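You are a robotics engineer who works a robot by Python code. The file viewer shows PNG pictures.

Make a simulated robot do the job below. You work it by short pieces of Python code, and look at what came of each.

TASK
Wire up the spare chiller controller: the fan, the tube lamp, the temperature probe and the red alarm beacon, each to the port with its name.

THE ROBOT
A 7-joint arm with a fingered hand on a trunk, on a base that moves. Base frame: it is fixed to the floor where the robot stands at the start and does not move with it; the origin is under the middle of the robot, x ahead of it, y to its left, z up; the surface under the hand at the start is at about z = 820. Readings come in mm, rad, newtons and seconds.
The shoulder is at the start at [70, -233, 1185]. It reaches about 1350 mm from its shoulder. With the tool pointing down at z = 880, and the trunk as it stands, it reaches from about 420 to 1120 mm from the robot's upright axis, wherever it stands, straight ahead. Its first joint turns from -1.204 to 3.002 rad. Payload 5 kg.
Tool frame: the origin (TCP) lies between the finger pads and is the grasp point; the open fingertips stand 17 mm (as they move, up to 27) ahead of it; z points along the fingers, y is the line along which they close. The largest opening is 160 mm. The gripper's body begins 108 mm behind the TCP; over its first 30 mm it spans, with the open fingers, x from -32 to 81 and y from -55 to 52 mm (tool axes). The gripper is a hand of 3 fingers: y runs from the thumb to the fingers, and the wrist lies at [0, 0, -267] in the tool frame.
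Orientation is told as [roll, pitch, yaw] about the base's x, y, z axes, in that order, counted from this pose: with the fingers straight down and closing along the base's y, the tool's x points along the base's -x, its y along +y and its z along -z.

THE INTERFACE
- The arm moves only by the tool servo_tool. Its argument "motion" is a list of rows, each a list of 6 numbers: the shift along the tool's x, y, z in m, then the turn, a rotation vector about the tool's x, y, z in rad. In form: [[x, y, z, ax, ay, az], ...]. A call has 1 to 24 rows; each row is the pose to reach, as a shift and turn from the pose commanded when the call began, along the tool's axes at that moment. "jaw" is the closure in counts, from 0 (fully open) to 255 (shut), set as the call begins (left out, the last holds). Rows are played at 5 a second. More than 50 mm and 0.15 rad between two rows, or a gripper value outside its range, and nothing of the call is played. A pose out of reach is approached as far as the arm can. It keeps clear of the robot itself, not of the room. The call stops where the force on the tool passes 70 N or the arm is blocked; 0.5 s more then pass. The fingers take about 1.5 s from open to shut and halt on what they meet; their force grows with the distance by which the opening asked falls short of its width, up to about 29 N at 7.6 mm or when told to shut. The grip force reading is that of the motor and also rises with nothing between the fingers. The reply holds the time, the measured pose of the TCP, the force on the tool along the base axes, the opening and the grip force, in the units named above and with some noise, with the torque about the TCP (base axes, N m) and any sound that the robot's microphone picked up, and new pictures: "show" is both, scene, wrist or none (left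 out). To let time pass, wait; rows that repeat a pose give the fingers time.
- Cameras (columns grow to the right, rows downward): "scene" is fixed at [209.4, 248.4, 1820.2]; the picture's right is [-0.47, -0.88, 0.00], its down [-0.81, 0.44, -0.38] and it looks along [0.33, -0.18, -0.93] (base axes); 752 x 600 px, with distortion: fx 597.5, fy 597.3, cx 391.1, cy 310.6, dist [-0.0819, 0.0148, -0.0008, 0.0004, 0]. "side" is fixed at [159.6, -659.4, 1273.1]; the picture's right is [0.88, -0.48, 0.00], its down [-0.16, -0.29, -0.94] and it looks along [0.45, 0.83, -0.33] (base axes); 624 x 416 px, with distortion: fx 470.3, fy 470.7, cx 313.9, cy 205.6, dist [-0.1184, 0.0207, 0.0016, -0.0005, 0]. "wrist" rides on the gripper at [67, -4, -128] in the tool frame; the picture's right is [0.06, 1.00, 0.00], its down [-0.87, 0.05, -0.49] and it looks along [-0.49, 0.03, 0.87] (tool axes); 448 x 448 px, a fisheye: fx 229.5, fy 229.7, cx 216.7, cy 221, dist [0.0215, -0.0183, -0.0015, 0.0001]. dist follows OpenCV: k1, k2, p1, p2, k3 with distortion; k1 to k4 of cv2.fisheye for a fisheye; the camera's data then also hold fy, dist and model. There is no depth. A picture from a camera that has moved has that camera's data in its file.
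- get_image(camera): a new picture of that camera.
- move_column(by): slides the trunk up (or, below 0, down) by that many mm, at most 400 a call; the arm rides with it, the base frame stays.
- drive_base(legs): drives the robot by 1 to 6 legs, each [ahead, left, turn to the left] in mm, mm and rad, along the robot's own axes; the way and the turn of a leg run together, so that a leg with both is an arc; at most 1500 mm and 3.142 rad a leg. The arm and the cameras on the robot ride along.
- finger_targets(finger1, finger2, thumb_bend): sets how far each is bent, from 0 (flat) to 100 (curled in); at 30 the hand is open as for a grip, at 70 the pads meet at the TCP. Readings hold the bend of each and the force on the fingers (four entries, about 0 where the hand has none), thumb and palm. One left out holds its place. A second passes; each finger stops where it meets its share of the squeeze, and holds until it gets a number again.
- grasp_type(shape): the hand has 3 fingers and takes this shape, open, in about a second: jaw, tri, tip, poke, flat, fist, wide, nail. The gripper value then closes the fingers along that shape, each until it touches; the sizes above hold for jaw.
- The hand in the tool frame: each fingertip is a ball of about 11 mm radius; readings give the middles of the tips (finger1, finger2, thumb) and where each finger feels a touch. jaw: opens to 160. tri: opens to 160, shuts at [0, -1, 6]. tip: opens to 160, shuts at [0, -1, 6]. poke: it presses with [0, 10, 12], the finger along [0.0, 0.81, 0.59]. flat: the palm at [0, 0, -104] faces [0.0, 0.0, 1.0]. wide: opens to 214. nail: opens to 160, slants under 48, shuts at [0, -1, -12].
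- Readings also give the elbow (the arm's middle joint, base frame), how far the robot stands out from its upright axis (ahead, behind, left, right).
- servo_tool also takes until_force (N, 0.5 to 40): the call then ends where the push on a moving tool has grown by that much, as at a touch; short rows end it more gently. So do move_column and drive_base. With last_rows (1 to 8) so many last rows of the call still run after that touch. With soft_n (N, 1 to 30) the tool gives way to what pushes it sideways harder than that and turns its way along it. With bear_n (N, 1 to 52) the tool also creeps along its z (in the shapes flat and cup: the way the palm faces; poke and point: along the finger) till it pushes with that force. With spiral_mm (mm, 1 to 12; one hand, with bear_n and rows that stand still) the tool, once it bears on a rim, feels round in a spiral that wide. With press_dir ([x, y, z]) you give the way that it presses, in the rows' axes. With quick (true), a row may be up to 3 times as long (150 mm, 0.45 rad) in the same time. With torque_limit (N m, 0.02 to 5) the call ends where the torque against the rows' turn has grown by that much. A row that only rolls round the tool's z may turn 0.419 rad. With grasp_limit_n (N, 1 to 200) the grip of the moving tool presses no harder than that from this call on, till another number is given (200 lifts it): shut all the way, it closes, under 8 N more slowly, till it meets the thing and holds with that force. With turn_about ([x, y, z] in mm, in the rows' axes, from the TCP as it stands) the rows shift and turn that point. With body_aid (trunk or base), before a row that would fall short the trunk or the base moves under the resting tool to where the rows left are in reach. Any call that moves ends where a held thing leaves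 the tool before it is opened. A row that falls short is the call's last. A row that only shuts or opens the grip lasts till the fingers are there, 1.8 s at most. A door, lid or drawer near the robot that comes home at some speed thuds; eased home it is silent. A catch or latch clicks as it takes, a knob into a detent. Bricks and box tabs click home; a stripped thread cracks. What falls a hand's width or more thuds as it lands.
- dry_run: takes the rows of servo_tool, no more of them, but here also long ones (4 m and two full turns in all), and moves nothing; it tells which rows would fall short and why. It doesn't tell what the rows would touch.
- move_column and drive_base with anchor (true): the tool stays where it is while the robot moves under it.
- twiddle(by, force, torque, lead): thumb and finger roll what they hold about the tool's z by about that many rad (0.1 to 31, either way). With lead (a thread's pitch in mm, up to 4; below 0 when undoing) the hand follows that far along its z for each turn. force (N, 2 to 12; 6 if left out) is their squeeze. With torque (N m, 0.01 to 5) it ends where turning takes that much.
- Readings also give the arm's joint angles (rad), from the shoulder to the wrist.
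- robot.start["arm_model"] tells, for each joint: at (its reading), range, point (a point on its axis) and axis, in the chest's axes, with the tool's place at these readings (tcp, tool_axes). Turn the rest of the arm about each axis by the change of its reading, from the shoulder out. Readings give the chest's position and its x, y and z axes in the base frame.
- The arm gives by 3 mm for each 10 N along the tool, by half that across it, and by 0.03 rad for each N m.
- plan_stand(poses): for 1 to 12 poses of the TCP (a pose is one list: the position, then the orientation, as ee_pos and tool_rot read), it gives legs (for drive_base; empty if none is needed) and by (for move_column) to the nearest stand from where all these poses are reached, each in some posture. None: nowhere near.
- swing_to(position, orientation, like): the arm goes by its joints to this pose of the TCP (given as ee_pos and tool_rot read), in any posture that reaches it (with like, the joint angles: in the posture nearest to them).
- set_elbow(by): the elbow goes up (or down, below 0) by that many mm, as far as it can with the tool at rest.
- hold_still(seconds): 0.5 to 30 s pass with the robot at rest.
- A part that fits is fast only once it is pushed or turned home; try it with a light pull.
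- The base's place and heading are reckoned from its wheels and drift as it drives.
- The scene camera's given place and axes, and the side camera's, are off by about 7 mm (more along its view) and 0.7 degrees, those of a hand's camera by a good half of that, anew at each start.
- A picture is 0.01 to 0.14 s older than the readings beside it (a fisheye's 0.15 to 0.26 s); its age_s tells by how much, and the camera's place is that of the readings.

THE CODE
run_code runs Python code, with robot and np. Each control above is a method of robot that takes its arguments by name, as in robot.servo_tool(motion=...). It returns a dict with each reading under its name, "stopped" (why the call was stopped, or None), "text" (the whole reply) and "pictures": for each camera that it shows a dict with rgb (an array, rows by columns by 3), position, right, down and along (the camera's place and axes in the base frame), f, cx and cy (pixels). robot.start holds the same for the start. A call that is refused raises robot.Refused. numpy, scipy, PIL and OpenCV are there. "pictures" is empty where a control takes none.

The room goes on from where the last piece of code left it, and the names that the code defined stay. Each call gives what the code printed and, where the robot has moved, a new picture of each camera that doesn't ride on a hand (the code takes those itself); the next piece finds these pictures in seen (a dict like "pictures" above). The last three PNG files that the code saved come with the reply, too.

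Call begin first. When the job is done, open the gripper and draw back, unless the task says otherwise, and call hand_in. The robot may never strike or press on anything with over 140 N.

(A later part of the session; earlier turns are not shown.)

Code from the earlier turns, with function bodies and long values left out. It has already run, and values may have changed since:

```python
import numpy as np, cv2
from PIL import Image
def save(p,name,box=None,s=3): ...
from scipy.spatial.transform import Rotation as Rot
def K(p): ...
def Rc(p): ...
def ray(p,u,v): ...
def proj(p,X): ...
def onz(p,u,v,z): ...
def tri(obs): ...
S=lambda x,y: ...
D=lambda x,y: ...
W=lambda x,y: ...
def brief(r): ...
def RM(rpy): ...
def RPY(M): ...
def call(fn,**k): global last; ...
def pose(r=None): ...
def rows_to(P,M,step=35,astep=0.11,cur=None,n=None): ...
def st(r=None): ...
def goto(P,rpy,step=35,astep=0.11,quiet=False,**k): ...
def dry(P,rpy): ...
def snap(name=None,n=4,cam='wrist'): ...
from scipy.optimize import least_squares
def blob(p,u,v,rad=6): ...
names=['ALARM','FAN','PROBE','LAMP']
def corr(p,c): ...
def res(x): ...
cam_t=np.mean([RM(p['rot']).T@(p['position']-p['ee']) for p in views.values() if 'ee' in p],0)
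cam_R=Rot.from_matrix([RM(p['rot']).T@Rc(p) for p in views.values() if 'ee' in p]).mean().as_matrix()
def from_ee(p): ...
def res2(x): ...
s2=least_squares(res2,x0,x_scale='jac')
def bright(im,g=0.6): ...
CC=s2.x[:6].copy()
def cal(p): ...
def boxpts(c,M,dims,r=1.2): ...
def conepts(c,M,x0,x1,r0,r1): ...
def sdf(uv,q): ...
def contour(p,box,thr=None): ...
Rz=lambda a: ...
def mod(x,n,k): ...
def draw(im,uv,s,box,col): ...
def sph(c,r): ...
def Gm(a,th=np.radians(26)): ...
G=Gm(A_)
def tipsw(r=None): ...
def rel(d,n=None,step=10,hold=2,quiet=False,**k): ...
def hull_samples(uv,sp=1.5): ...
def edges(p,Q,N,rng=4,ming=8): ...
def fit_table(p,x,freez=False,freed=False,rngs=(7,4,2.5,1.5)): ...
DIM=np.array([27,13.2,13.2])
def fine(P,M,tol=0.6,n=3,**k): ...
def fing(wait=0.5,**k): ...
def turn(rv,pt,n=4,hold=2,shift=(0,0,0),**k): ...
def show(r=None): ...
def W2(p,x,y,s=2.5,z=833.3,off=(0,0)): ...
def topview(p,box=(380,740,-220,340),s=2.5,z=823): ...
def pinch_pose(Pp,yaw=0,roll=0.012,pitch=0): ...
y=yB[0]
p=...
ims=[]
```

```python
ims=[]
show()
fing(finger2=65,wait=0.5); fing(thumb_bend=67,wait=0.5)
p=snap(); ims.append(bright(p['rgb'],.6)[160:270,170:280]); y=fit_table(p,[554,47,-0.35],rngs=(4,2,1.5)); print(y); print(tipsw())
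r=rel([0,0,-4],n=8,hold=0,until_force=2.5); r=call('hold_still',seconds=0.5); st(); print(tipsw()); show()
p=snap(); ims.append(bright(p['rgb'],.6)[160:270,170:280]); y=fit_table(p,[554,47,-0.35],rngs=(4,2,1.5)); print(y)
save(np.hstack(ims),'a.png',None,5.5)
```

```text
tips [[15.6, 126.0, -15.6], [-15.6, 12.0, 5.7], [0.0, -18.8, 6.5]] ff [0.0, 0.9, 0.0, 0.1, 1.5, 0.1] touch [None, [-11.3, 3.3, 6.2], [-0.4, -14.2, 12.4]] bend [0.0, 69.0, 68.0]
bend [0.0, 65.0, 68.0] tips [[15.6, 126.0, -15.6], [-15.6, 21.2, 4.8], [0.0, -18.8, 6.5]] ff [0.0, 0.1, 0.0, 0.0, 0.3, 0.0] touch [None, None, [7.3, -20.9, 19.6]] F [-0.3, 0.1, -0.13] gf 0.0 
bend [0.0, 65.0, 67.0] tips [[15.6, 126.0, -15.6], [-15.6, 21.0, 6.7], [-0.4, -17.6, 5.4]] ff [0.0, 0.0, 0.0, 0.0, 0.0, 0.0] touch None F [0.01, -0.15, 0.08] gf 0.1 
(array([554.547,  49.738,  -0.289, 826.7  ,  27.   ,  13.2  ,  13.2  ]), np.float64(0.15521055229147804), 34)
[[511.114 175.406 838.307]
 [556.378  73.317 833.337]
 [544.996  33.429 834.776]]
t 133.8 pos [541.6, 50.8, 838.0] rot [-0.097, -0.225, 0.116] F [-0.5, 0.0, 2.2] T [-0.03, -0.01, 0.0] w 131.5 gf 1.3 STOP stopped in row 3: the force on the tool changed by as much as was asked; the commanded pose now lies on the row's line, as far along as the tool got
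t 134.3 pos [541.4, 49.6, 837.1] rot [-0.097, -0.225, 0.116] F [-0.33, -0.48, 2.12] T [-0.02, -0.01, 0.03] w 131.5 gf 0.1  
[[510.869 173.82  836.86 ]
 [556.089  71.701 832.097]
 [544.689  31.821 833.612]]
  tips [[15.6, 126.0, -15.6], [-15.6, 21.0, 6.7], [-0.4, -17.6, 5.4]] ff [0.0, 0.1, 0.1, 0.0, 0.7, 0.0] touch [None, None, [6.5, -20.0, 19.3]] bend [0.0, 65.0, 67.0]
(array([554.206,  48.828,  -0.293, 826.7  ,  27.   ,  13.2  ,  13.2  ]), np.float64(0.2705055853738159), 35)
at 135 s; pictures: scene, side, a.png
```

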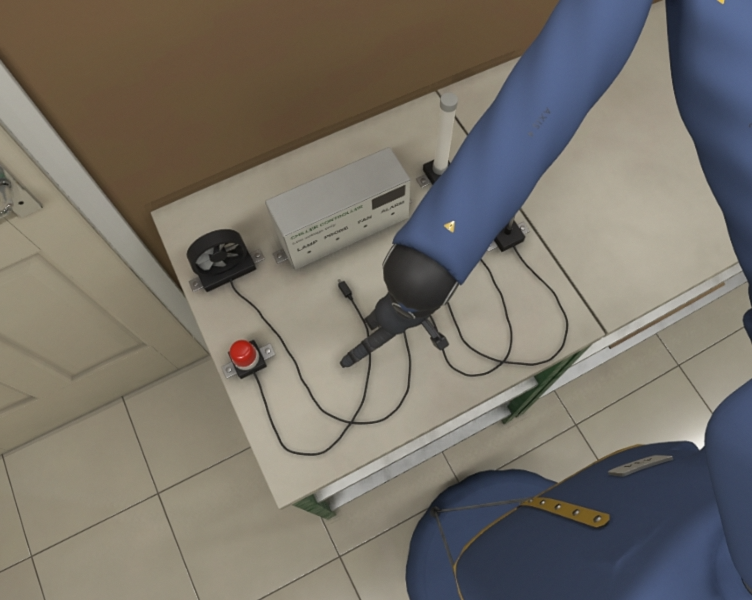

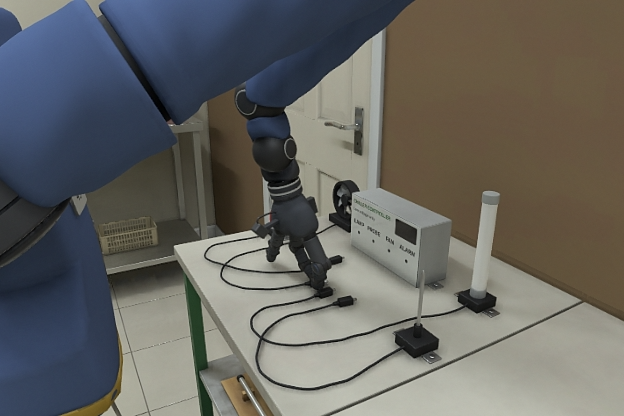

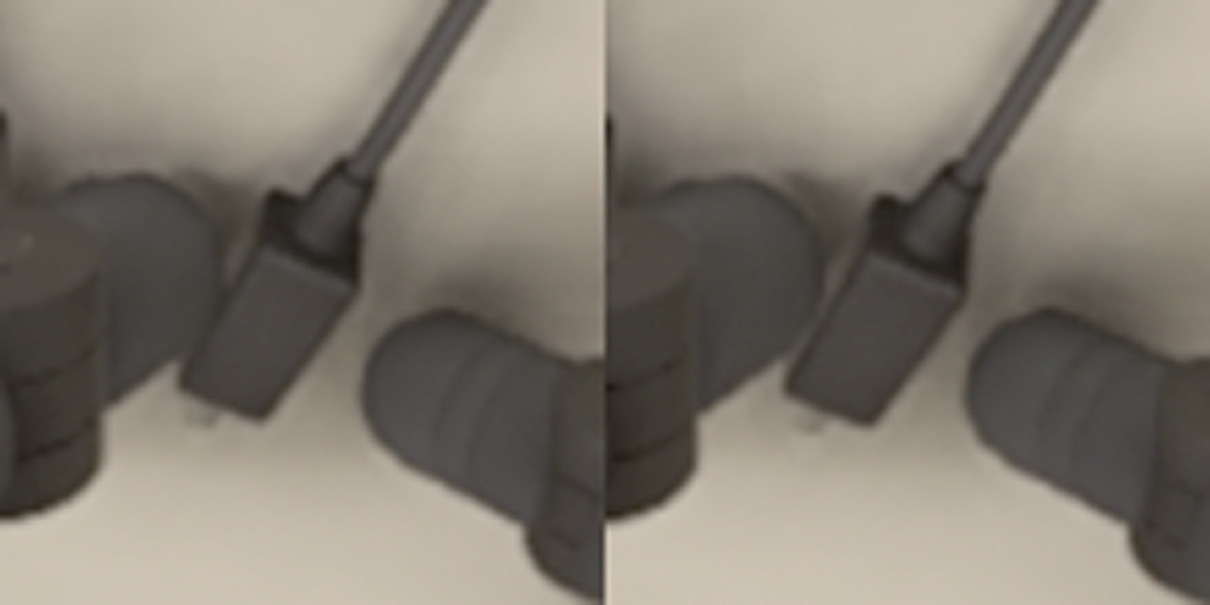

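```python
ims=[]
rel([-2.2,1.2,0.3],n=3); print(tipsw()); show()
fing(thumb_bend=68,finger2=66.5)
for f2 in [69,70,71]:
    r=fing(finger2=f2,wait=0.5)
    p=snap(); ims.append(bright(p['rgb'],.6)[160:270,170:280])
    if r['fingertips'][2][1]>-9 or r['finger forces'][1]>9: break
print(tipsw())
save(np.hstack(ims),'a.png',None,5.5)
```

```text
t 136.3 pos [539.2, 51.2, 839.0] rot [-0.095, -0.225, 0.116] F [0.19, -0.45, 2.36] T [0.04, -0.04, 0.01] w 131.7 gf 0.3  
[[508.614 175.406 839.007]
 [553.977  72.67  833.488]
 [541.776  32.768 836.691]]
  tips [[15.6, 126.0, -15.6], [-15.5, 20.4, 7.3], [0.1, -18.3, 4.1]] ff [0.0, 1.2, 0.0, 0.0, 0.0, 0.0] touch [None, [-9.1, 18.3, 18.5], None] bend [0.0, 65.0, 66.0]
bend [0.0, 66.0, 68.0] tips [[15.6, 126.0, -15.6], [-14.9, 19.2, 6.1], [0.5, -16.1, 5.2]] ff [0.0, 0.1, 0.1, 0.0, 2.5, 0.0] touch [None, None, [7.4, -19.2, 19.6]] F [-0.24, -0.18, 0.92] gf 1.1 
bend [0.0, 70.0, 65.0] tips [[15.6, 126.0, -15.6], [-15.1, 11.1, 7.1], [-0.4, -19.5, 2.6]] ff [0.0, 2.1, 0.0, 0.0, 2.1, 0.0] touch [None, [-10.8, 2.7, 5.9], [-4.9, -9.8, 5.0]] F [0.21, -0.22, 0.3] gf 2.3 
bend [0.0, 71.0, 63.0] tips [[15.6, 126.0, -15.6], [-15.5, 6.0, 9.5], [-0.2, -23.6, 3.1]] ff [0.0, 3.9, 0.1, 0.0, 1.5, 0.0] touch [None, [-10.1, 1.8, 16.1], [-4.9, -15.9, 6.6]] F [0.2, 0.08, 1.37] gf 2.5 
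bend [0.0, 71.0, 63.0] tips [[15.6, 126.0, -15.6], [-14.4, 9.2, 4.4], [-0.5, -22.8, 2.5]] ff [0.0, 0.3, 0.0, 0.0, 0.3, 0.1] touch None F [0.34, -0.21, 0.1] gf 0.0 
[[509.328 176.008 836.588]
 [553.997  62.232 835.25 ]
 [543.108  29.084 837.106]]
at 146 s; pictures: scene, side, a.png
```

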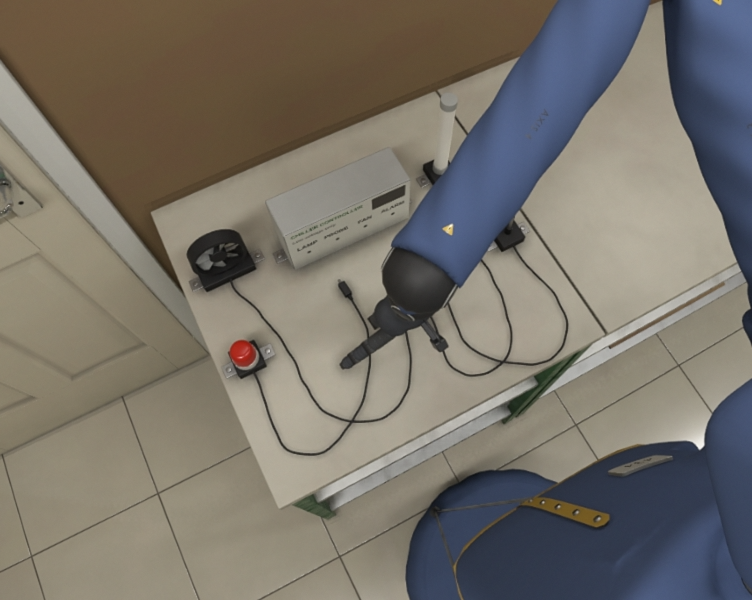

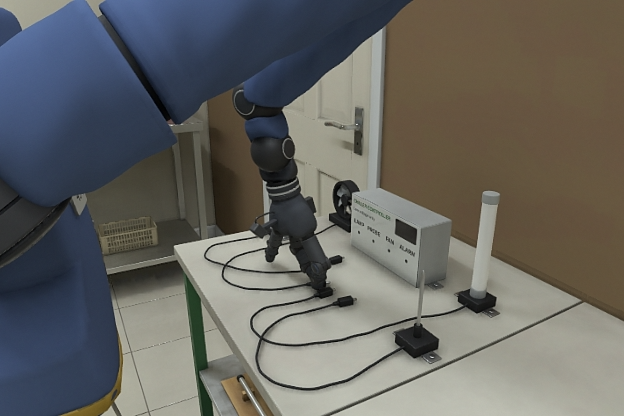

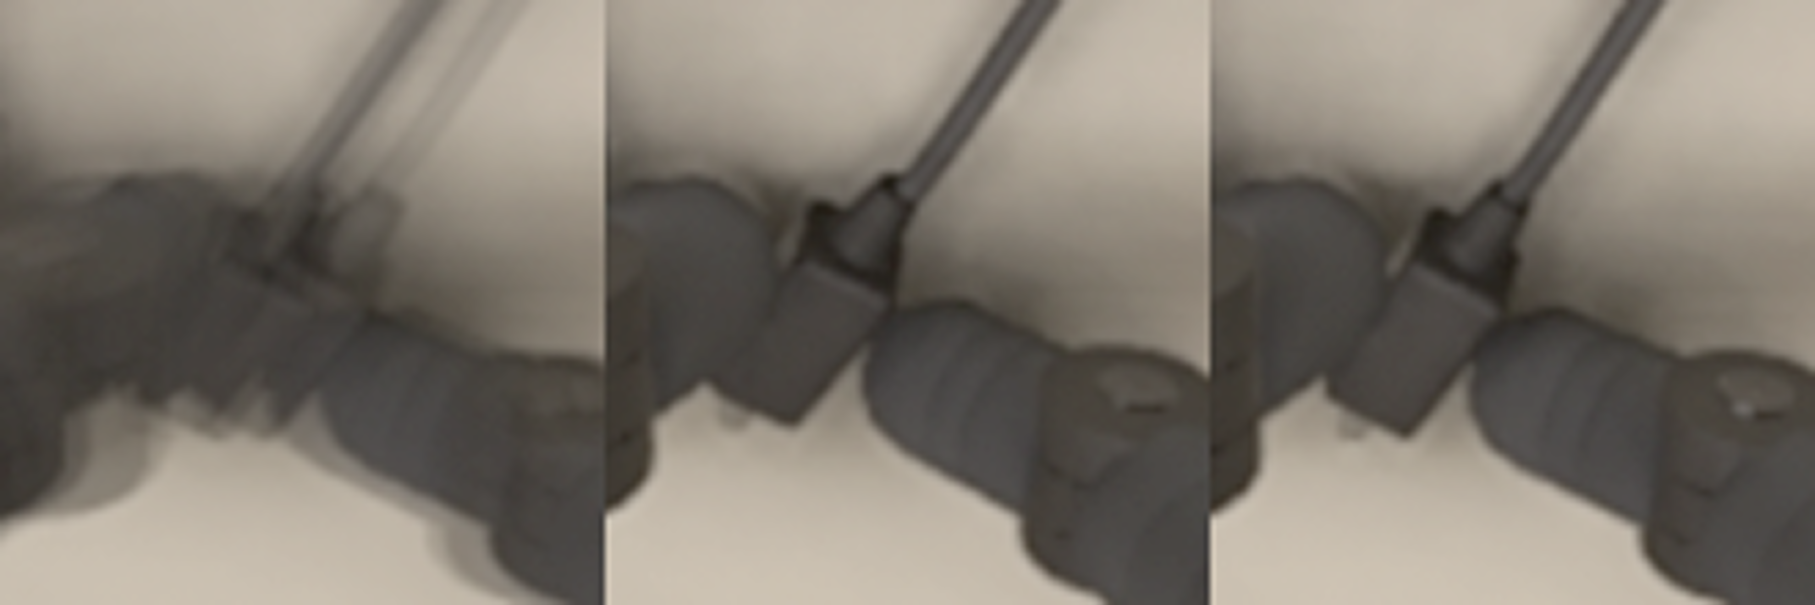

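```python
ims=[]
fing(finger2=69,wait=0.5)
for tb in [66,68]:
    r=fing(thumb_bend=tb,wait=1)
    p=snap(); ims.append(bright(p['rgb'],.6)[160:270,170:280])
st(); print(tipsw())
save(np.hstack(ims),'a.png',None,5.5)
```

```text
bend [0.0, 69.0, 63.0] tips [[15.6, 126.0, -15.6], [-14.7, 11.5, 5.6], [-0.5, -22.8, 2.5]] ff [0.0, 0.1, 0.1, 0.0, 0.0, 0.0] touch None F [-0.28, 0.34, -0.33] gf 0.1 
bend [0.0, 69.0, 66.0] tips [[15.6, 126.0, -15.6], [-14.7, 11.5, 5.6], [-0.3, -20.1, 4.8]] ff [0.0, 0.1, 0.0, 0.1, 0.2, 0.0] touch None F [0.03, -0.17, 0.07] gf 0.2 
bend [0.0, 70.0, 66.0] tips [[15.6, 126.0, -15.6], [-14.5, 10.5, 5.4], [0.3, -18.7, 4.1]] ff [0.0, 3.9, 0.1, 0.0, 3.9, 0.0] touch [None, [-11.1, 1.7, 6.4], [-4.6, -10.3, 5.0]] F [0.0, 0.1, 0.03] gf 4.2 
t 152.6 pos [539.9, 51.8, 837.2] rot [-0.1, -0.225, 0.117] F [0.39, -0.31, 0.23] T [0.0, 0.01, 0.03] w 132.4 gf 3.9  
[[509.328 176.008 836.588]
 [554.204  63.458 834.176]
 [542.32   32.938 834.976]]
at 153 s; pictures: scene, side, a.png
```

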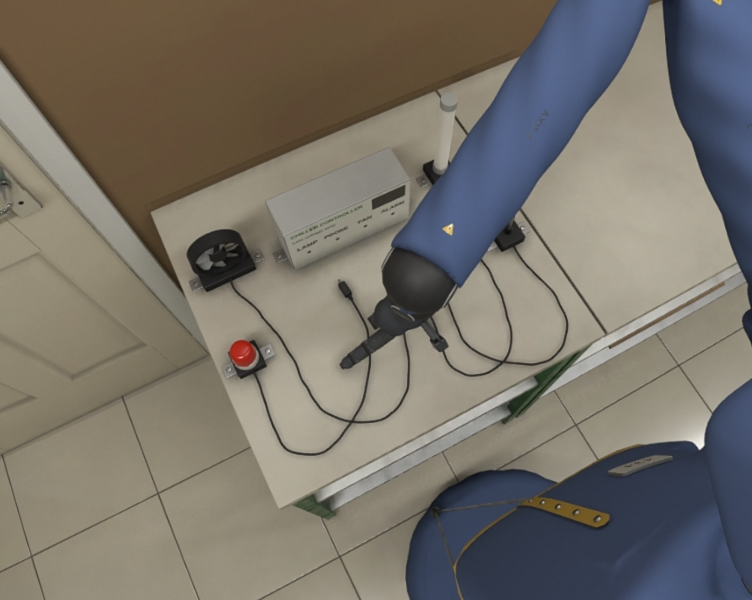

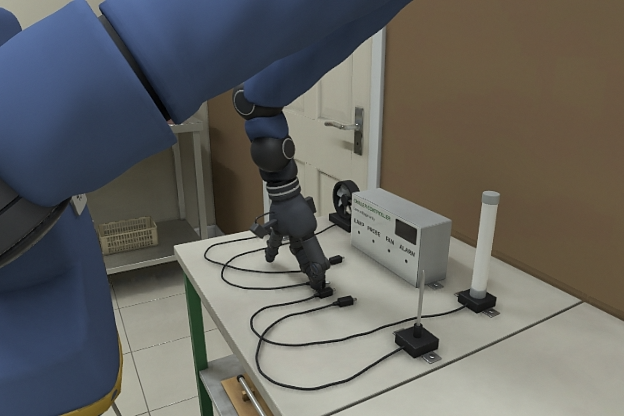

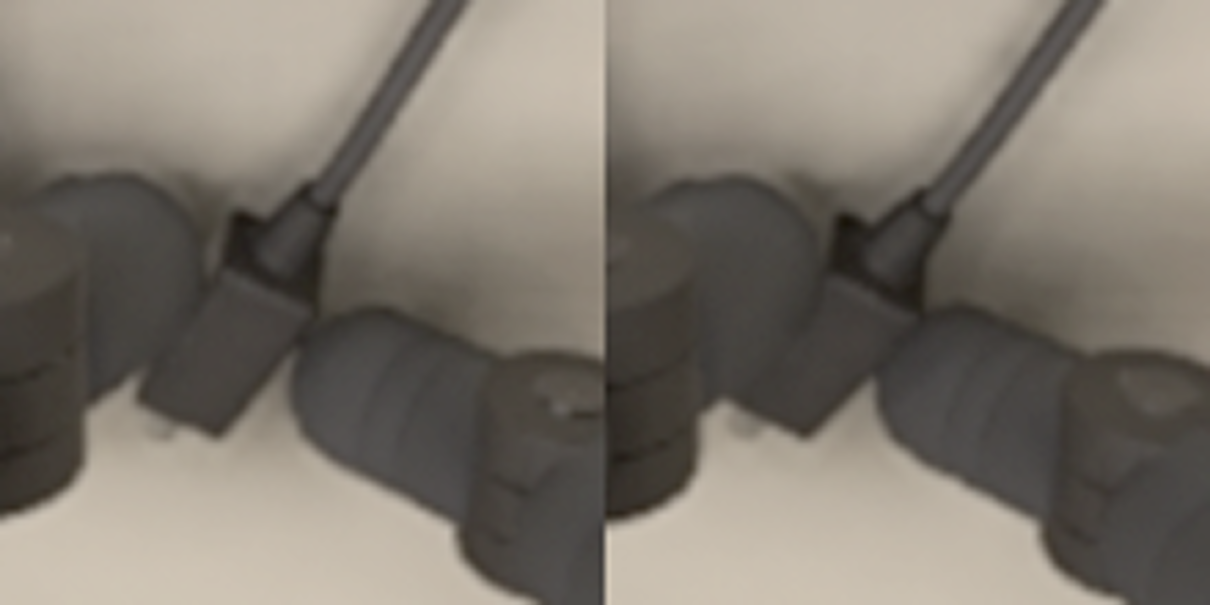

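```python
ims=[]
rel([0,0,5],n=4); show()
for kw in [dict(finger2=70),dict(thumb_bend=69),dict(finger2=71)]:
    r=fing(wait=1,**kw)
    p=snap(); ims.append(bright(p['rgb'],.6)[160:270,170:280])
    if r['fingertips'][2][1]>-10 or r['finger forces'][1]>9: break
st(); print(tipsw())
save(np.hstack(ims),'a.png',None,5.5)
```

```text
t 153.9 pos [539.1, 51.4, 843.2] rot [-0.1, -0.225, 0.117] F [-0.18, -0.77, -0.31] T [0.01, 0.04, -0.01] w 132.4 gf 3.8  
  tips [[15.6, 126.0, -15.6], [-14.5, 10.5, 5.4], [0.3, -18.7, 4.1]] ff [0.0, 3.8, 0.1, 0.0, 3.9, 0.0] touch [None, [-10.9, 2.4, 6.4], [-3.9, -10.2, 4.2]] bend [0.0, 70.0, 66.0]
bend [0.0, 68.0, 69.0] tips [[15.6, 126.0, -15.6], [-14.3, 13.1, 7.1], [0.2, -14.7, 5.5]] ff [0.0, 5.9, 0.0, 0.0, 5.9, 0.0] touch [None, [-11.0, 5.9, 6.8], [-4.9, -5.4, 7.0]] F [0.18, -0.15, -0.31] gf 6.1 
bend [0.0, 69.0, 69.0] tips [[15.6, 126.0, -15.6], [-15.0, 11.7, 7.3], [0.5, -16.1, 4.5]] ff [0.0, 8.5, 0.1, 0.0, 8.5, 0.1] touch [None, [-11.5, 4.6, 7.0], [-5.5, -7.3, 6.4]] F [-0.18, -0.08, -0.18] gf 7.9 
bend [0.0, 70.0, 69.0] tips [[15.6, 126.0, -15.6], [-14.3, 11.3, 5.8], [0.0, -16.1, 5.4]] ff [0.0, 12.3, 0.0, 0.0, 11.8, 0.1] touch [None, [-10.6, 3.8, 6.6], [-4.8, -8.3, 8.3]] F [0.37, 0.09, 0.18] gf 12.0 
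t 161.2 pos [539.1, 51.4, 843.1] rot [-0.1, -0.225, 0.117] F [0.06, 0.3, 0.05] T [0.02, 0.0, 0.0] w 129.8 gf 11.6  
[[508.528 175.608 842.488]
 [553.228  63.798 839.565]
 [541.867  35.053 839.429]]
at 161 s; pictures: scene, side, a.png
```

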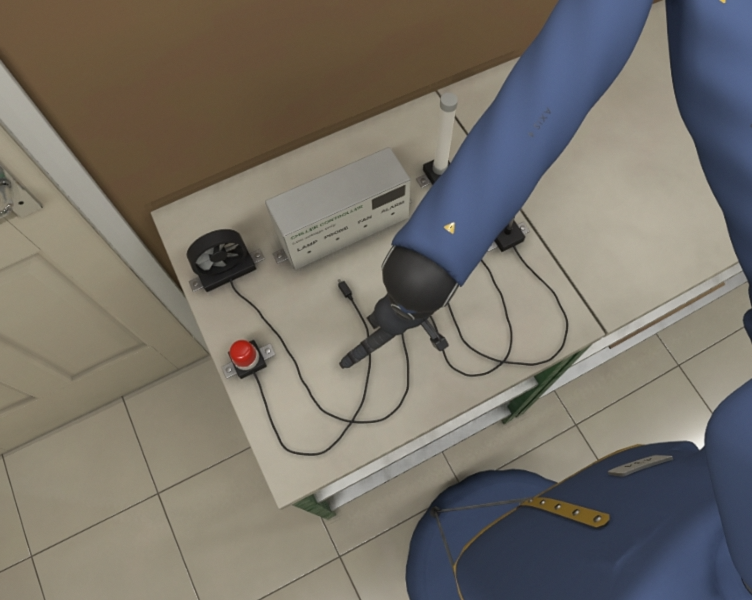

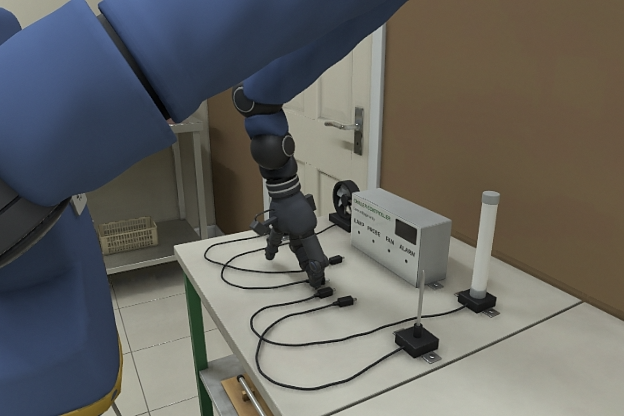

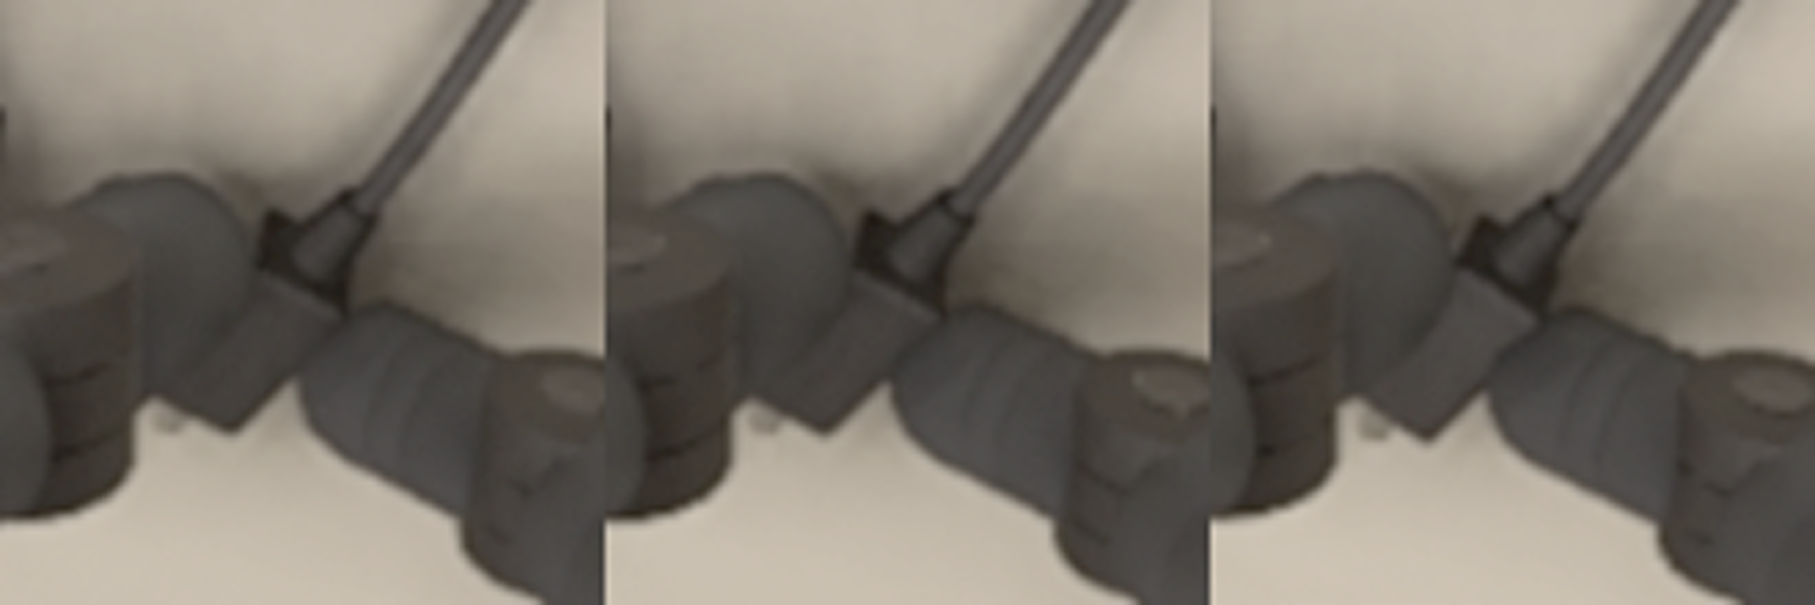

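```python
def toolcam(p):
    q=dict(p); q['ee']=np.zeros(3); q2=dict(p); q2['position']=cam_t.copy(); q2['right'],q2['down'],q2['along']=cam_R.T
    return corr(q2,CC)
def finger_masks(tc,tips,r=11.8):
    f2,th=np.array(tips[1]),np.array(tips[2])
    m=[proj(tc,np.r_[sph(f2,r),sph(f2+[0,17,-15],13)]),proj(tc,np.r_[sph(th,r+.3),sph(th+[0,-13,-20],13)])]
    return m
def plug_from(y): return y[:3],G@Rot.from_euler('zyx',y[3:6]).as_matrix()   # yaw,pitch(+ = nose down),roll
def fit_hand(p,y0=None,rngs=(4,2.5,1.5,1.5),name=None,box=np.array([170,165,280,275]),S=8,prior=True):
    tc=toolcam(p); tips=p['tips']; mid=(tips[1]+tips[2])/2
    y=np.r_[mid+G@[6.5,0,-7],0,0,0] if y0 is None else np.array(y0,float)
    fm=finger_masks(tc,tips)
    free=lambda Q:(sdf(fm[0],Q)>0.3)&(sdf(fm[1],Q)>0.3)
    def parts(y):
        c,M=plug_from(y)
        b=proj(tc,boxpts(c,M,DIM,0.8)); cn=proj(tc,conepts(c,M,-13.5,-23.5,4.0,2.8))
        e=proj(tc,np.array([[-13.5,-4.5,6.0],[-13.5,4.5,6.0]])@M.T+c)
        return b,cn,e,c,M
    for rg in rngs:
        b,cn,e,c,M=parts(y)
        cab=proj(tc,conepts(c,M,-23,-40,2.6,3.5)); pin=proj(tc,conepts(c,M,13,23,3,3))
        Q,N=hull_samples(b,0.8); ok=free(Q)&(sdf(cn,Q)>1)&(sdf(cab,Q)>0); q1=edges(p,Q[ok],N[ok],rg,5)
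        Q,N=hull_samples(cn,0.8); ok=free(Q)&(sdf(b,Q)>1)&(sdf(cab,Q)>-0.3); q2=edges(p,Q[ok],N[ok],rg,5)
        t=(e[1]-e[0])/np.linalg.norm(e[1]-e[0]); n=np.array([-t[1],t[0]]); 
        if n@(proj(tc,c+M@[13,0,6])-e[0])<0: n=-n
        Q=e[0]+np.linspace(0,1,12)[:,None]*(e[1]-e[0]); Q=Q[free(Q)]; q3=edges(p,Q,np.tile(n,(len(Q),1)),rg,1.5) if len(Q) else np.zeros((0,2))
        ya=y.copy()
        def f(z):
            b,cn,e,c,M=parts(ya+z); t=(e[1]-e[0])/np.linalg.norm(e[1]-e[0]); n=np.array([-t[1],t[0]])
            m=M.T@(mid-c)
            return np.r_[sdf(b,q1),sdf(cn,q2) if len(q2) else [],(q3-e[0])@n,m[1]/1.0*.5,(m[2]-7.2)/1.0*.8]
        s=least_squares(f,np.zeros(6),loss='soft_l1',f_scale=0.3,x_scale=[1,1,1,.03,.03,.03]); y=ya+s.x
    b,cn,e,c,M=parts(y)
    print('inhand ypr deg',np.degrees(y[3:]).round(1),'pinch in plug',(M.T@(mid-c)).round(1),'tip(tool)',(c+M@[22.5,0,0]).round(1),'rms %.2f'%np.std(s.fun),len(q1),len(q2),len(q3))
    im=cv2.resize(bright(p['rgb'],.55)[box[1]:box[3],box[0]:box[2]],None,fx=S,fy=S,interpolation=cv2.INTER_CUBIC)
    draw(im,b,S,box,(255,0,0));draw(im,cn,S,box,(0,255,0));draw(im,proj(tc,conepts(c,M,13.5,22.5,2.75,2.2)),S,box,(0,0,255))
    for q in np.r_[q1,q2,q3]: cv2.circle(im,tuple((((q-box[:2])+.5)*S-.5).round().astype(int)),1,(255,255,0),-1)
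    if name: Image.fromarray(im).save(name)
    return y,im
rel([0,0,35],step=8); show()
goto(*pinch_pose([600,45,874],0),step=12,astep=0.05); show()
p=snap('b8'); yh,im=fit_hand(p,name='a.png')
save(bright(p['rgb'],.7),'b.png',None,2.2)
```

```text
t 162.9 pos [540.9, 50.8, 877.3] rot [-0.1, -0.225, 0.117] F [0.01, 0.3, 0.1] T [0.02, 0.02, 0.01] w 129.8 gf 11.5  
  tips [[15.6, 126.0, -15.6], [-14.3, 11.3, 5.8], [0.0, -16.1, 5.4]] ff [0.0, 12.2, 0.0, 0.0, 11.9, 0.1] touch [None, [-11.2, 4.2, 7.1], [-3.8, -8.4, 7.4]] bend [0.0, 70.0, 69.0]
t 164.7 pos [591.7, 42.1, 878.9] rot [-0.096, -0.226, 0.456] F [-0.76, 0.52, -0.15] T [0.0, 0.01, 0.03] w 129.8 gf 11.6  
  tips [[15.6, 126.0, -15.6], [-14.3, 11.3, 5.8], [0.0, -16.1, 5.4]] ff [0.1, 12.3, 0.0, 0.0, 11.9, 0.0] touch [None, [-11.1, 3.7, 6.9], [-4.0, -8.0, 8.6]] bend [0.0, 70.0, 69.0]
inhand ypr deg [-3.6 -1.4 10.7] pinch in plug [-7.7  0.1  6.8] tip(tool) [-31.8 -15.4  19.1] rms 0.17 45 17 9
at 165 s; pictures: scene, side, a.png, b.png
```

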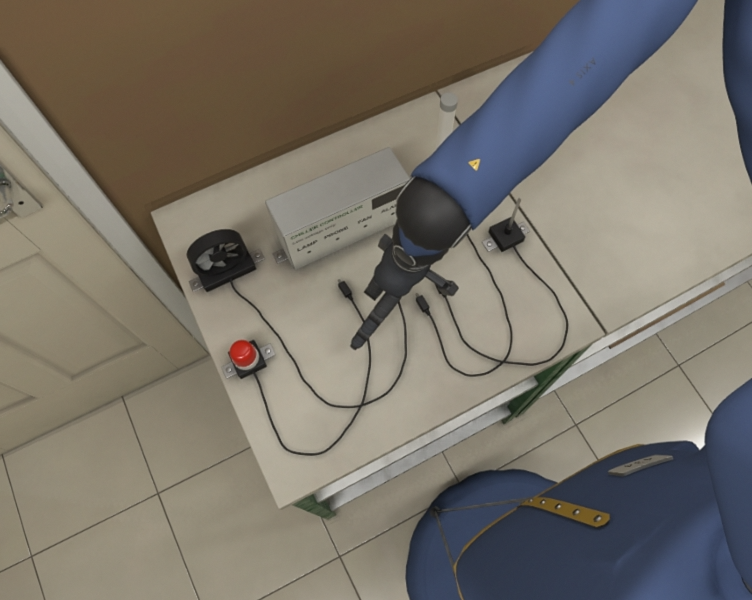

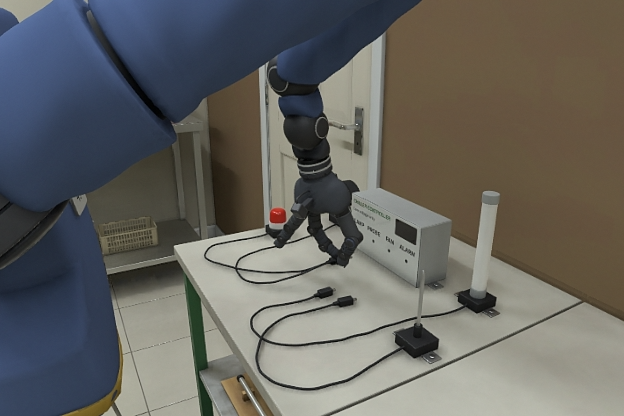

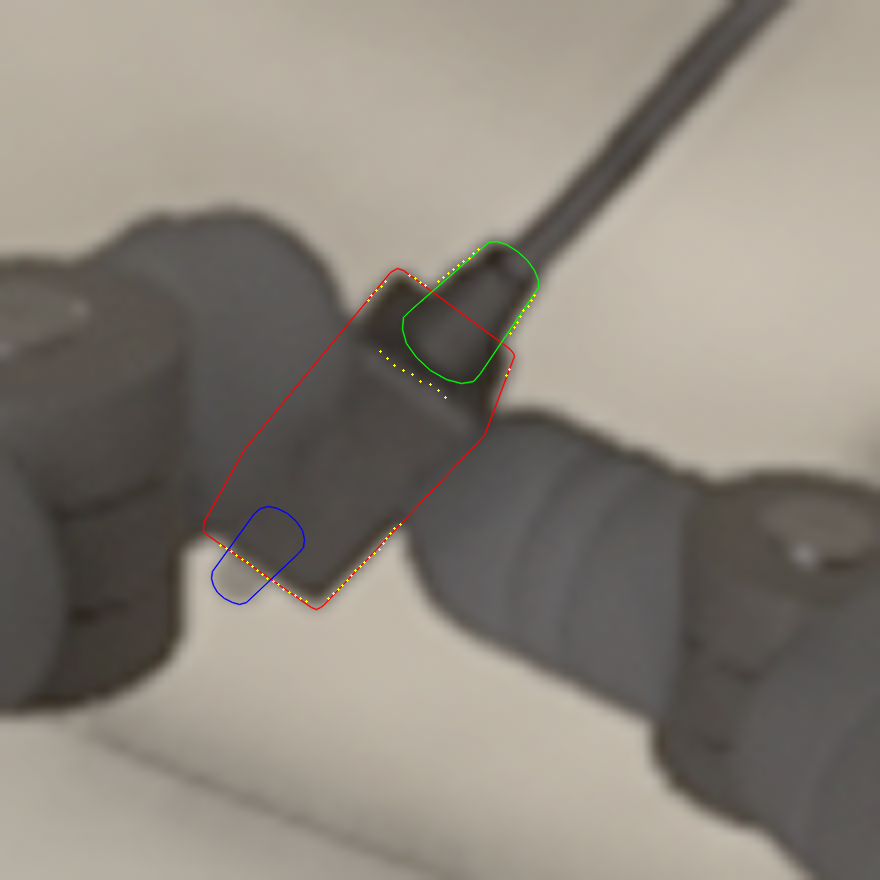

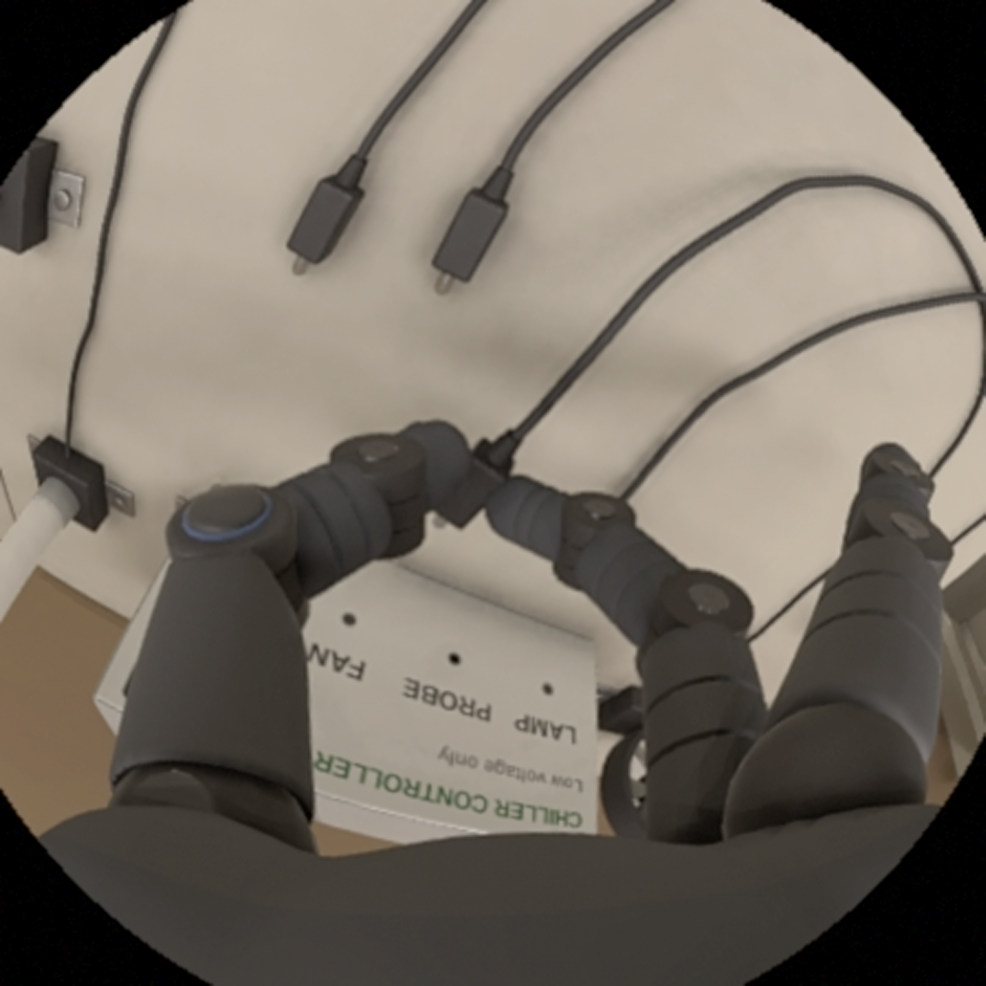

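```python
PORT={k:v for k,v in zip(names,s2.x[6:].reshape(4,3))}
PL=22.0
def tip_pose(T,yh,yaw=0,pitch=0):
    c,Mp=plug_from(yh); axt=Mp[:,0]
    M0=Rz(0)@G.T; a0=M0@axt
    want=Rot.from_euler('yz',[pitch,yaw]).as_matrix()[:,0]
    yw=np.arctan2(want[1],want[0])-np.arctan2(a0[1],a0[0]); M1=Rz(yw)@M0; a1=M1@axt
    v=np.cross(a1,want); M=Rot.from_rotvec(v).as_matrix()@M1
    return np.array(T,float)-M@(c+axt*PL),M
def tipw(yh,r=None):
    P,M=pose(r); c,Mp=plug_from(yh); return P+M@(c+Mp[:,0]*PL),M@Mp[:,0]
def onx(p,u,v,x):
    o,d=ray(p,u,v); return o+d*(x-o[0])/d[0]
def look(port,yh,name='a.png',box=np.array([140,160,300,320]),S=6,fit=True):
    p=snap(); pc=cal(p)
    if fit: yh,_=fit_hand(p,yh,rngs=(2,1.5,1.5))
    T,ax=tipw(yh); print('tip',T.round(1),'axis',ax.round(3))
    im=cv2.resize(bright(p['rgb'],.6)[box[1]:box[3],box[0]:box[2]],None,fx=S,fy=S,interpolation=cv2.INTER_CUBIC)
    px=lambda q:tuple((((q-box[:2])+.5)*S-.5).round().astype(int))
    H={}
    for k in names:
        q=proj(pc,PORT[k])
        if k==port: cv2.drawMarker(im,px(q),(255,0,0),cv2.MARKER_CROSS,8,1)
        if 20<q[0]<430 and 20<q[1]<380:
            g=p['rgb'].mean(2); x0,y0=q.round().astype(int); ring=np.r_[g[y0-8,x0-8:x0+9],g[y0+8,x0-8:x0+9],g[y0-8:y0+9,x0-8],g[y0-8:y0+9,x0+8]]
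            if ring.min()>0.7*np.median(ring) and g[y0-3:y0+4,x0-3:x0+4].min()<0.6*np.median(ring):
                b=blob(p,*q,7); H[k]=onx(pc,*b,PORT[k][0]); print('  ',k,'seen',H[k].round(1),'d',(H[k]-PORT[k]).round(1))
    cv2.drawMarker(im,px(proj(pc,T)),(0,0,255),cv2.MARKER_TILTED_CROSS,8,1)
    if name: Image.fromarray(im).save(name)
    return yh,H,p
goto(*tip_pose(PORT['FAN']-[18,0,0],yh),step=10,astep=0.05,until_force=4); show()
yh,H,p=look('FAN',yh)
ps=snap(None,cam='side'); save(bright(ps['rgb'],.8),'b.png',(320,190,440,300),8)
```

```text
t 168.6 pos [660.4, 33.4, 874.2] rot [-0.101, -0.204, 0.53] F [0.4, -0.17, -0.34] T [0.04, -0.01, -0.01] w 129.9 gf 12.0  
  tips [[15.6, 126.0, -15.6], [-14.3, 11.3, 5.8], [0.0, -16.1, 5.4]] ff [0.1, 12.2, 0.0, 0.0, 11.9, 0.1] touch [None, [-10.6, 4.3, 6.6], [-4.4, -7.7, 8.4]] bend [0.0, 70.0, 69.0]
inhand ypr deg [-3.5 -1.4 11.1] pinch in plug [-7.7  0.2  6.8] tip(tool) [-31.8 -15.3  19.1] rms 0.16 45 17 9
tip [698.5  36.1 863.6] axis [ 1.     0.001 -0.005]
   ALARM seen [717.3 -19.8 867.7] d [0.  0.6 2. ]
   PROBE seen [718.3  91.3 865.1] d [ 0.  -0.9 -0.5]
at 170 s; pictures: scene, side, a.png, b.png
```

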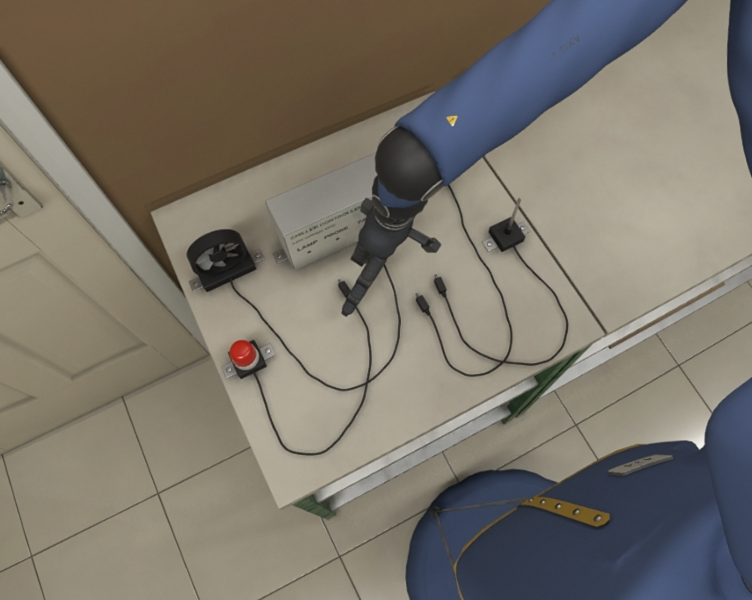

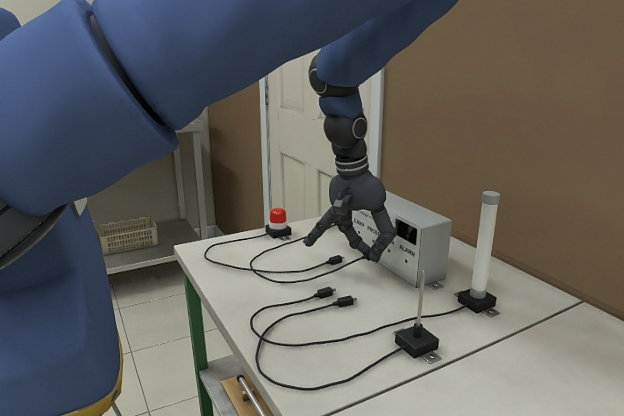

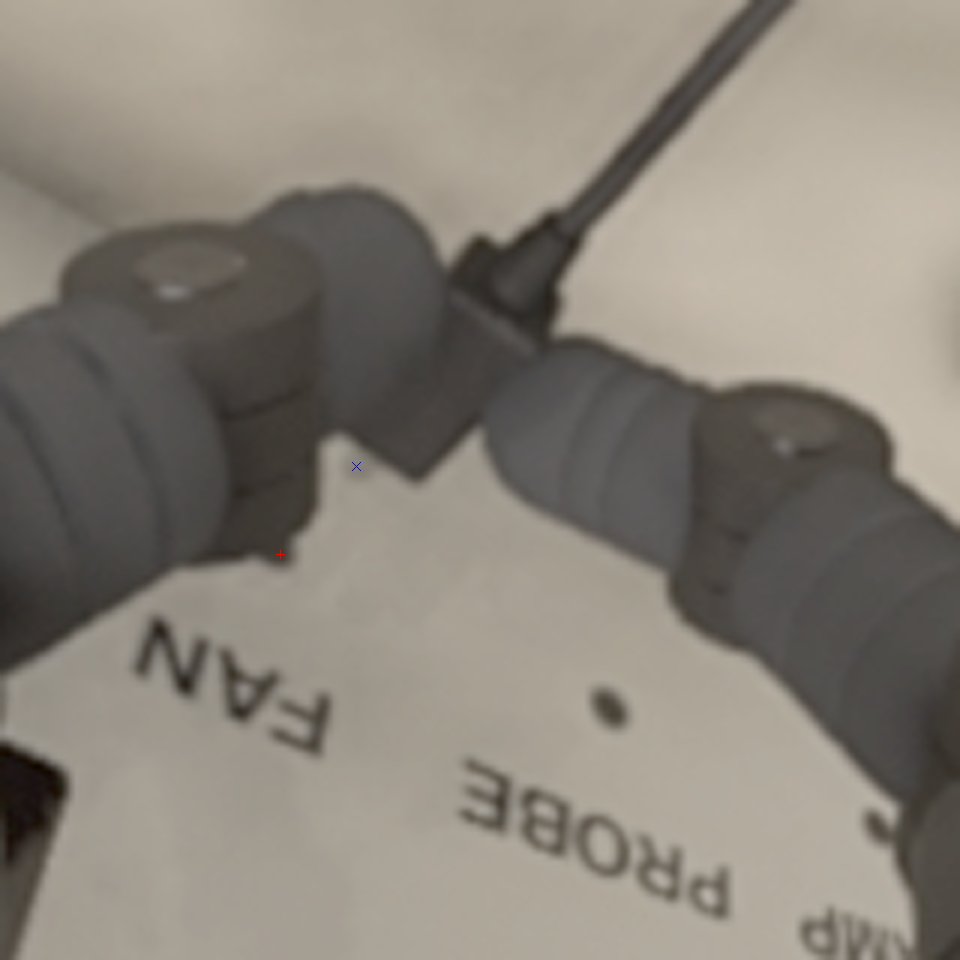

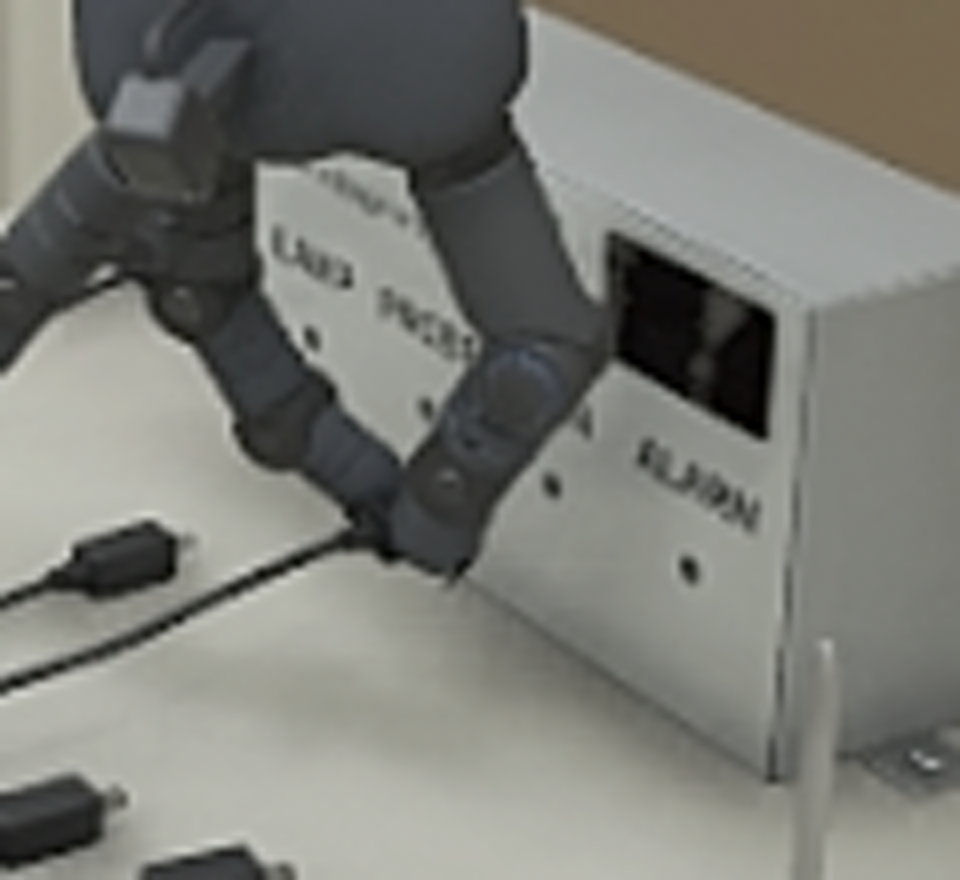

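```python
T,_=tipw(yh)
rel(PORT['FAN']-[5,0,0]-T,n=5,until_force=3); show()
yh,H,p=look('FAN',yh,box=np.array([170,190,270,290]),S=9)
```

```text
t 171.2 pos [675.4, 33.5, 877.3] rot [-0.101, -0.204, 0.53] F [-0.19, -0.3, 0.17] T [-0.02, 0.03, -0.02] w 129.9 gf 12.2  
  tips [[15.6, 126.0, -15.6], [-14.3, 11.3, 5.8], [0.0, -16.1, 5.4]] ff [0.0, 12.2, 0.0, 0.0, 11.9, 0.1] touch [None, [-10.6, 4.2, 7.5], [-4.9, -7.4, 8.8]] bend [0.0, 70.0, 69.0]
inhand ypr deg [-3.5 -1.5 11.2] pinch in plug [-7.6  0.2  6.7] tip(tool) [-31.8 -15.3  18.9] rms 0.18 45 17 9
tip [713.5  36.4 866.8] axis [ 1.     0.001 -0.003]
   ALARM seen [717.3 -20.7 866.1] d [ 0.  -0.3  0.3]
at 172 s; pictures: scene, side, a.png
```

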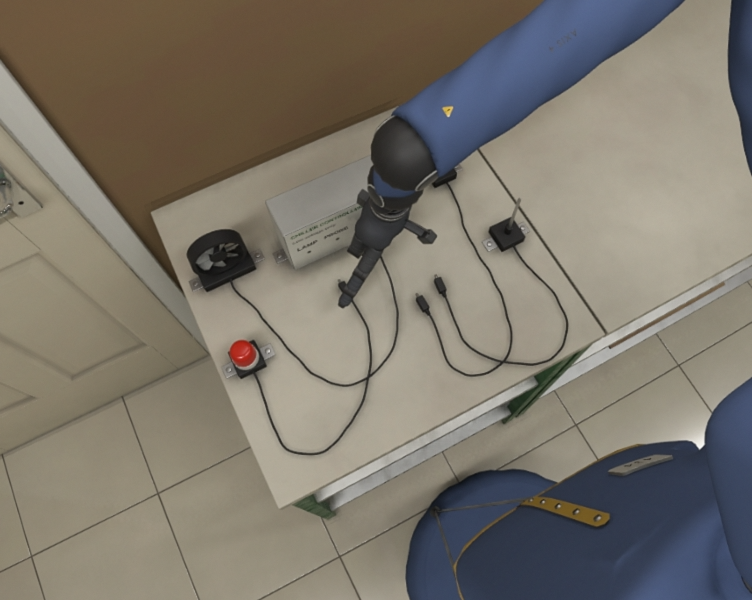

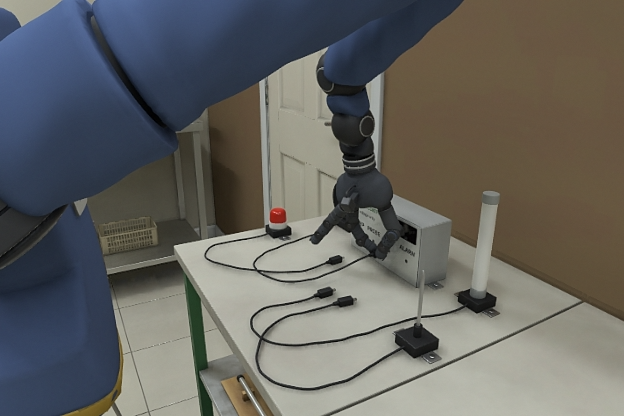

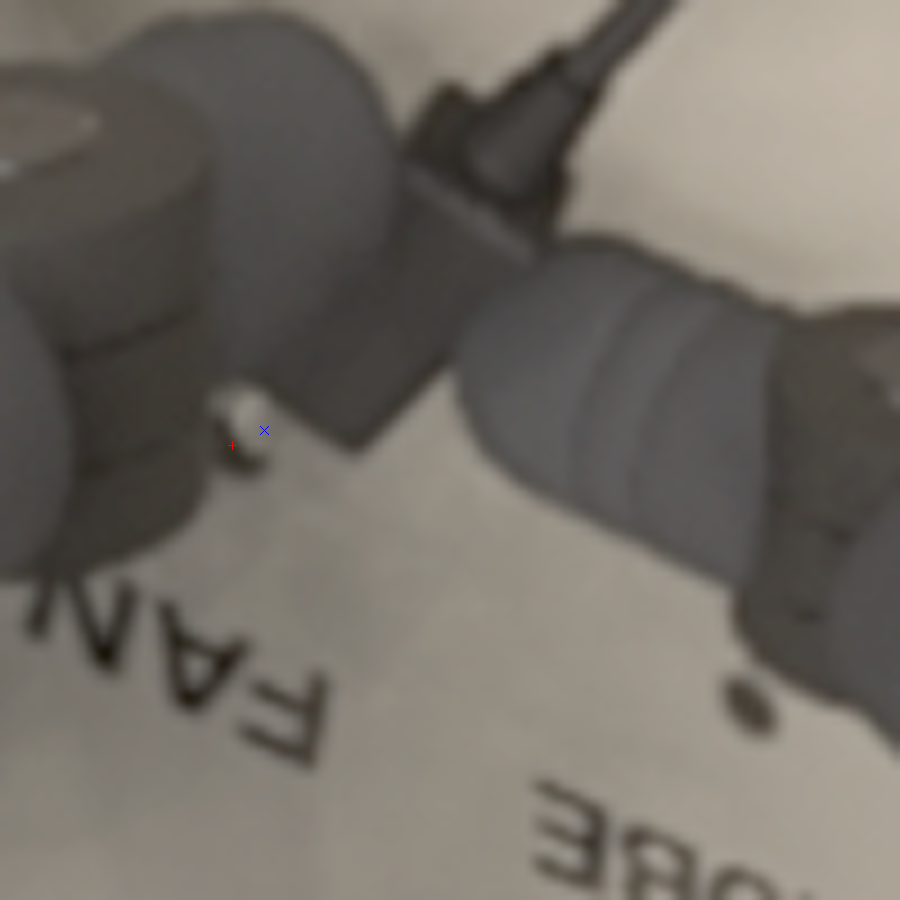

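```python
rel([2,-0.8,-1.0],n=3,hold=1); print(tipw(yh)[0])
r=rel([10,0,0],n=14,hold=0,until_force=3); show(); print(tipw(yh)[0])
yh2,H,p=look('FAN',yh,box=np.array([170,190,270,290]),S=9); st(); show()
```

```text
t 172.6 pos [677.0, 32.5, 875.8] rot [-0.101, -0.204, 0.53] F [-0.1, 0.4, -0.9] T [-0.01, 0.01, 0.0] w 129.9 gf 11.6  
[715.082  35.212 865.301]
t 174.6 pos [681.2, 33.2, 876.9] rot [-0.101, -0.204, 0.53] F [-0.5, 1.0, 0.0] T [0.03, 0.03, 0.05] w 129.0 gf 10.3 STOP stopped in row 7: the force on the tool changed by as much as was asked; the commanded pose now lies on the row's line, as far along as the tool got
  tips [[15.6, 126.0, -15.6], [-14.3, 11.3, 5.8], [0.1, -16.1, 5.1]] ff [0.1, 10.9, 0.0, 0.0, 9.8, 0.1] touch [None, [-11.4, 5.1, 7.5], [-4.2, -6.4, 6.0]] bend [0.0, 70.0, 68.0]
[719.282  35.912 866.401]
inhand ypr deg [-3.6 -0.3  2.2] pinch in plug [-7.   0.1  6.5] tip(tool) [-31.1 -15.4  19. ] rms 0.19 43 16 9
tip [718.7  35.2 866.1] axis [ 1.     0.003 -0.014]
   ALARM seen [717.3 -20.9 866.5] d [ 0.  -0.5  0.8]
t 175.1 pos [681.2, 32.9, 876.7] rot [-0.101, -0.204, 0.53] F [-0.72, 1.04, -0.04] T [-0.01, -0.03, 0.0] w 128.9 gf 10.0  
  tips [[15.6, 126.0, -15.6], [-14.3, 11.3, 5.8], [-0.8, -15.4, 5.5]] ff [0.1, 11.0, 0.0, 0.1, 9.8, 0.0] touch [None, [-11.0, 5.2, 6.8], [-4.0, -6.9, 6.6]] bend [0.0, 70.0, 68.0]
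at 175 s; pictures: scene, side, a.png
```

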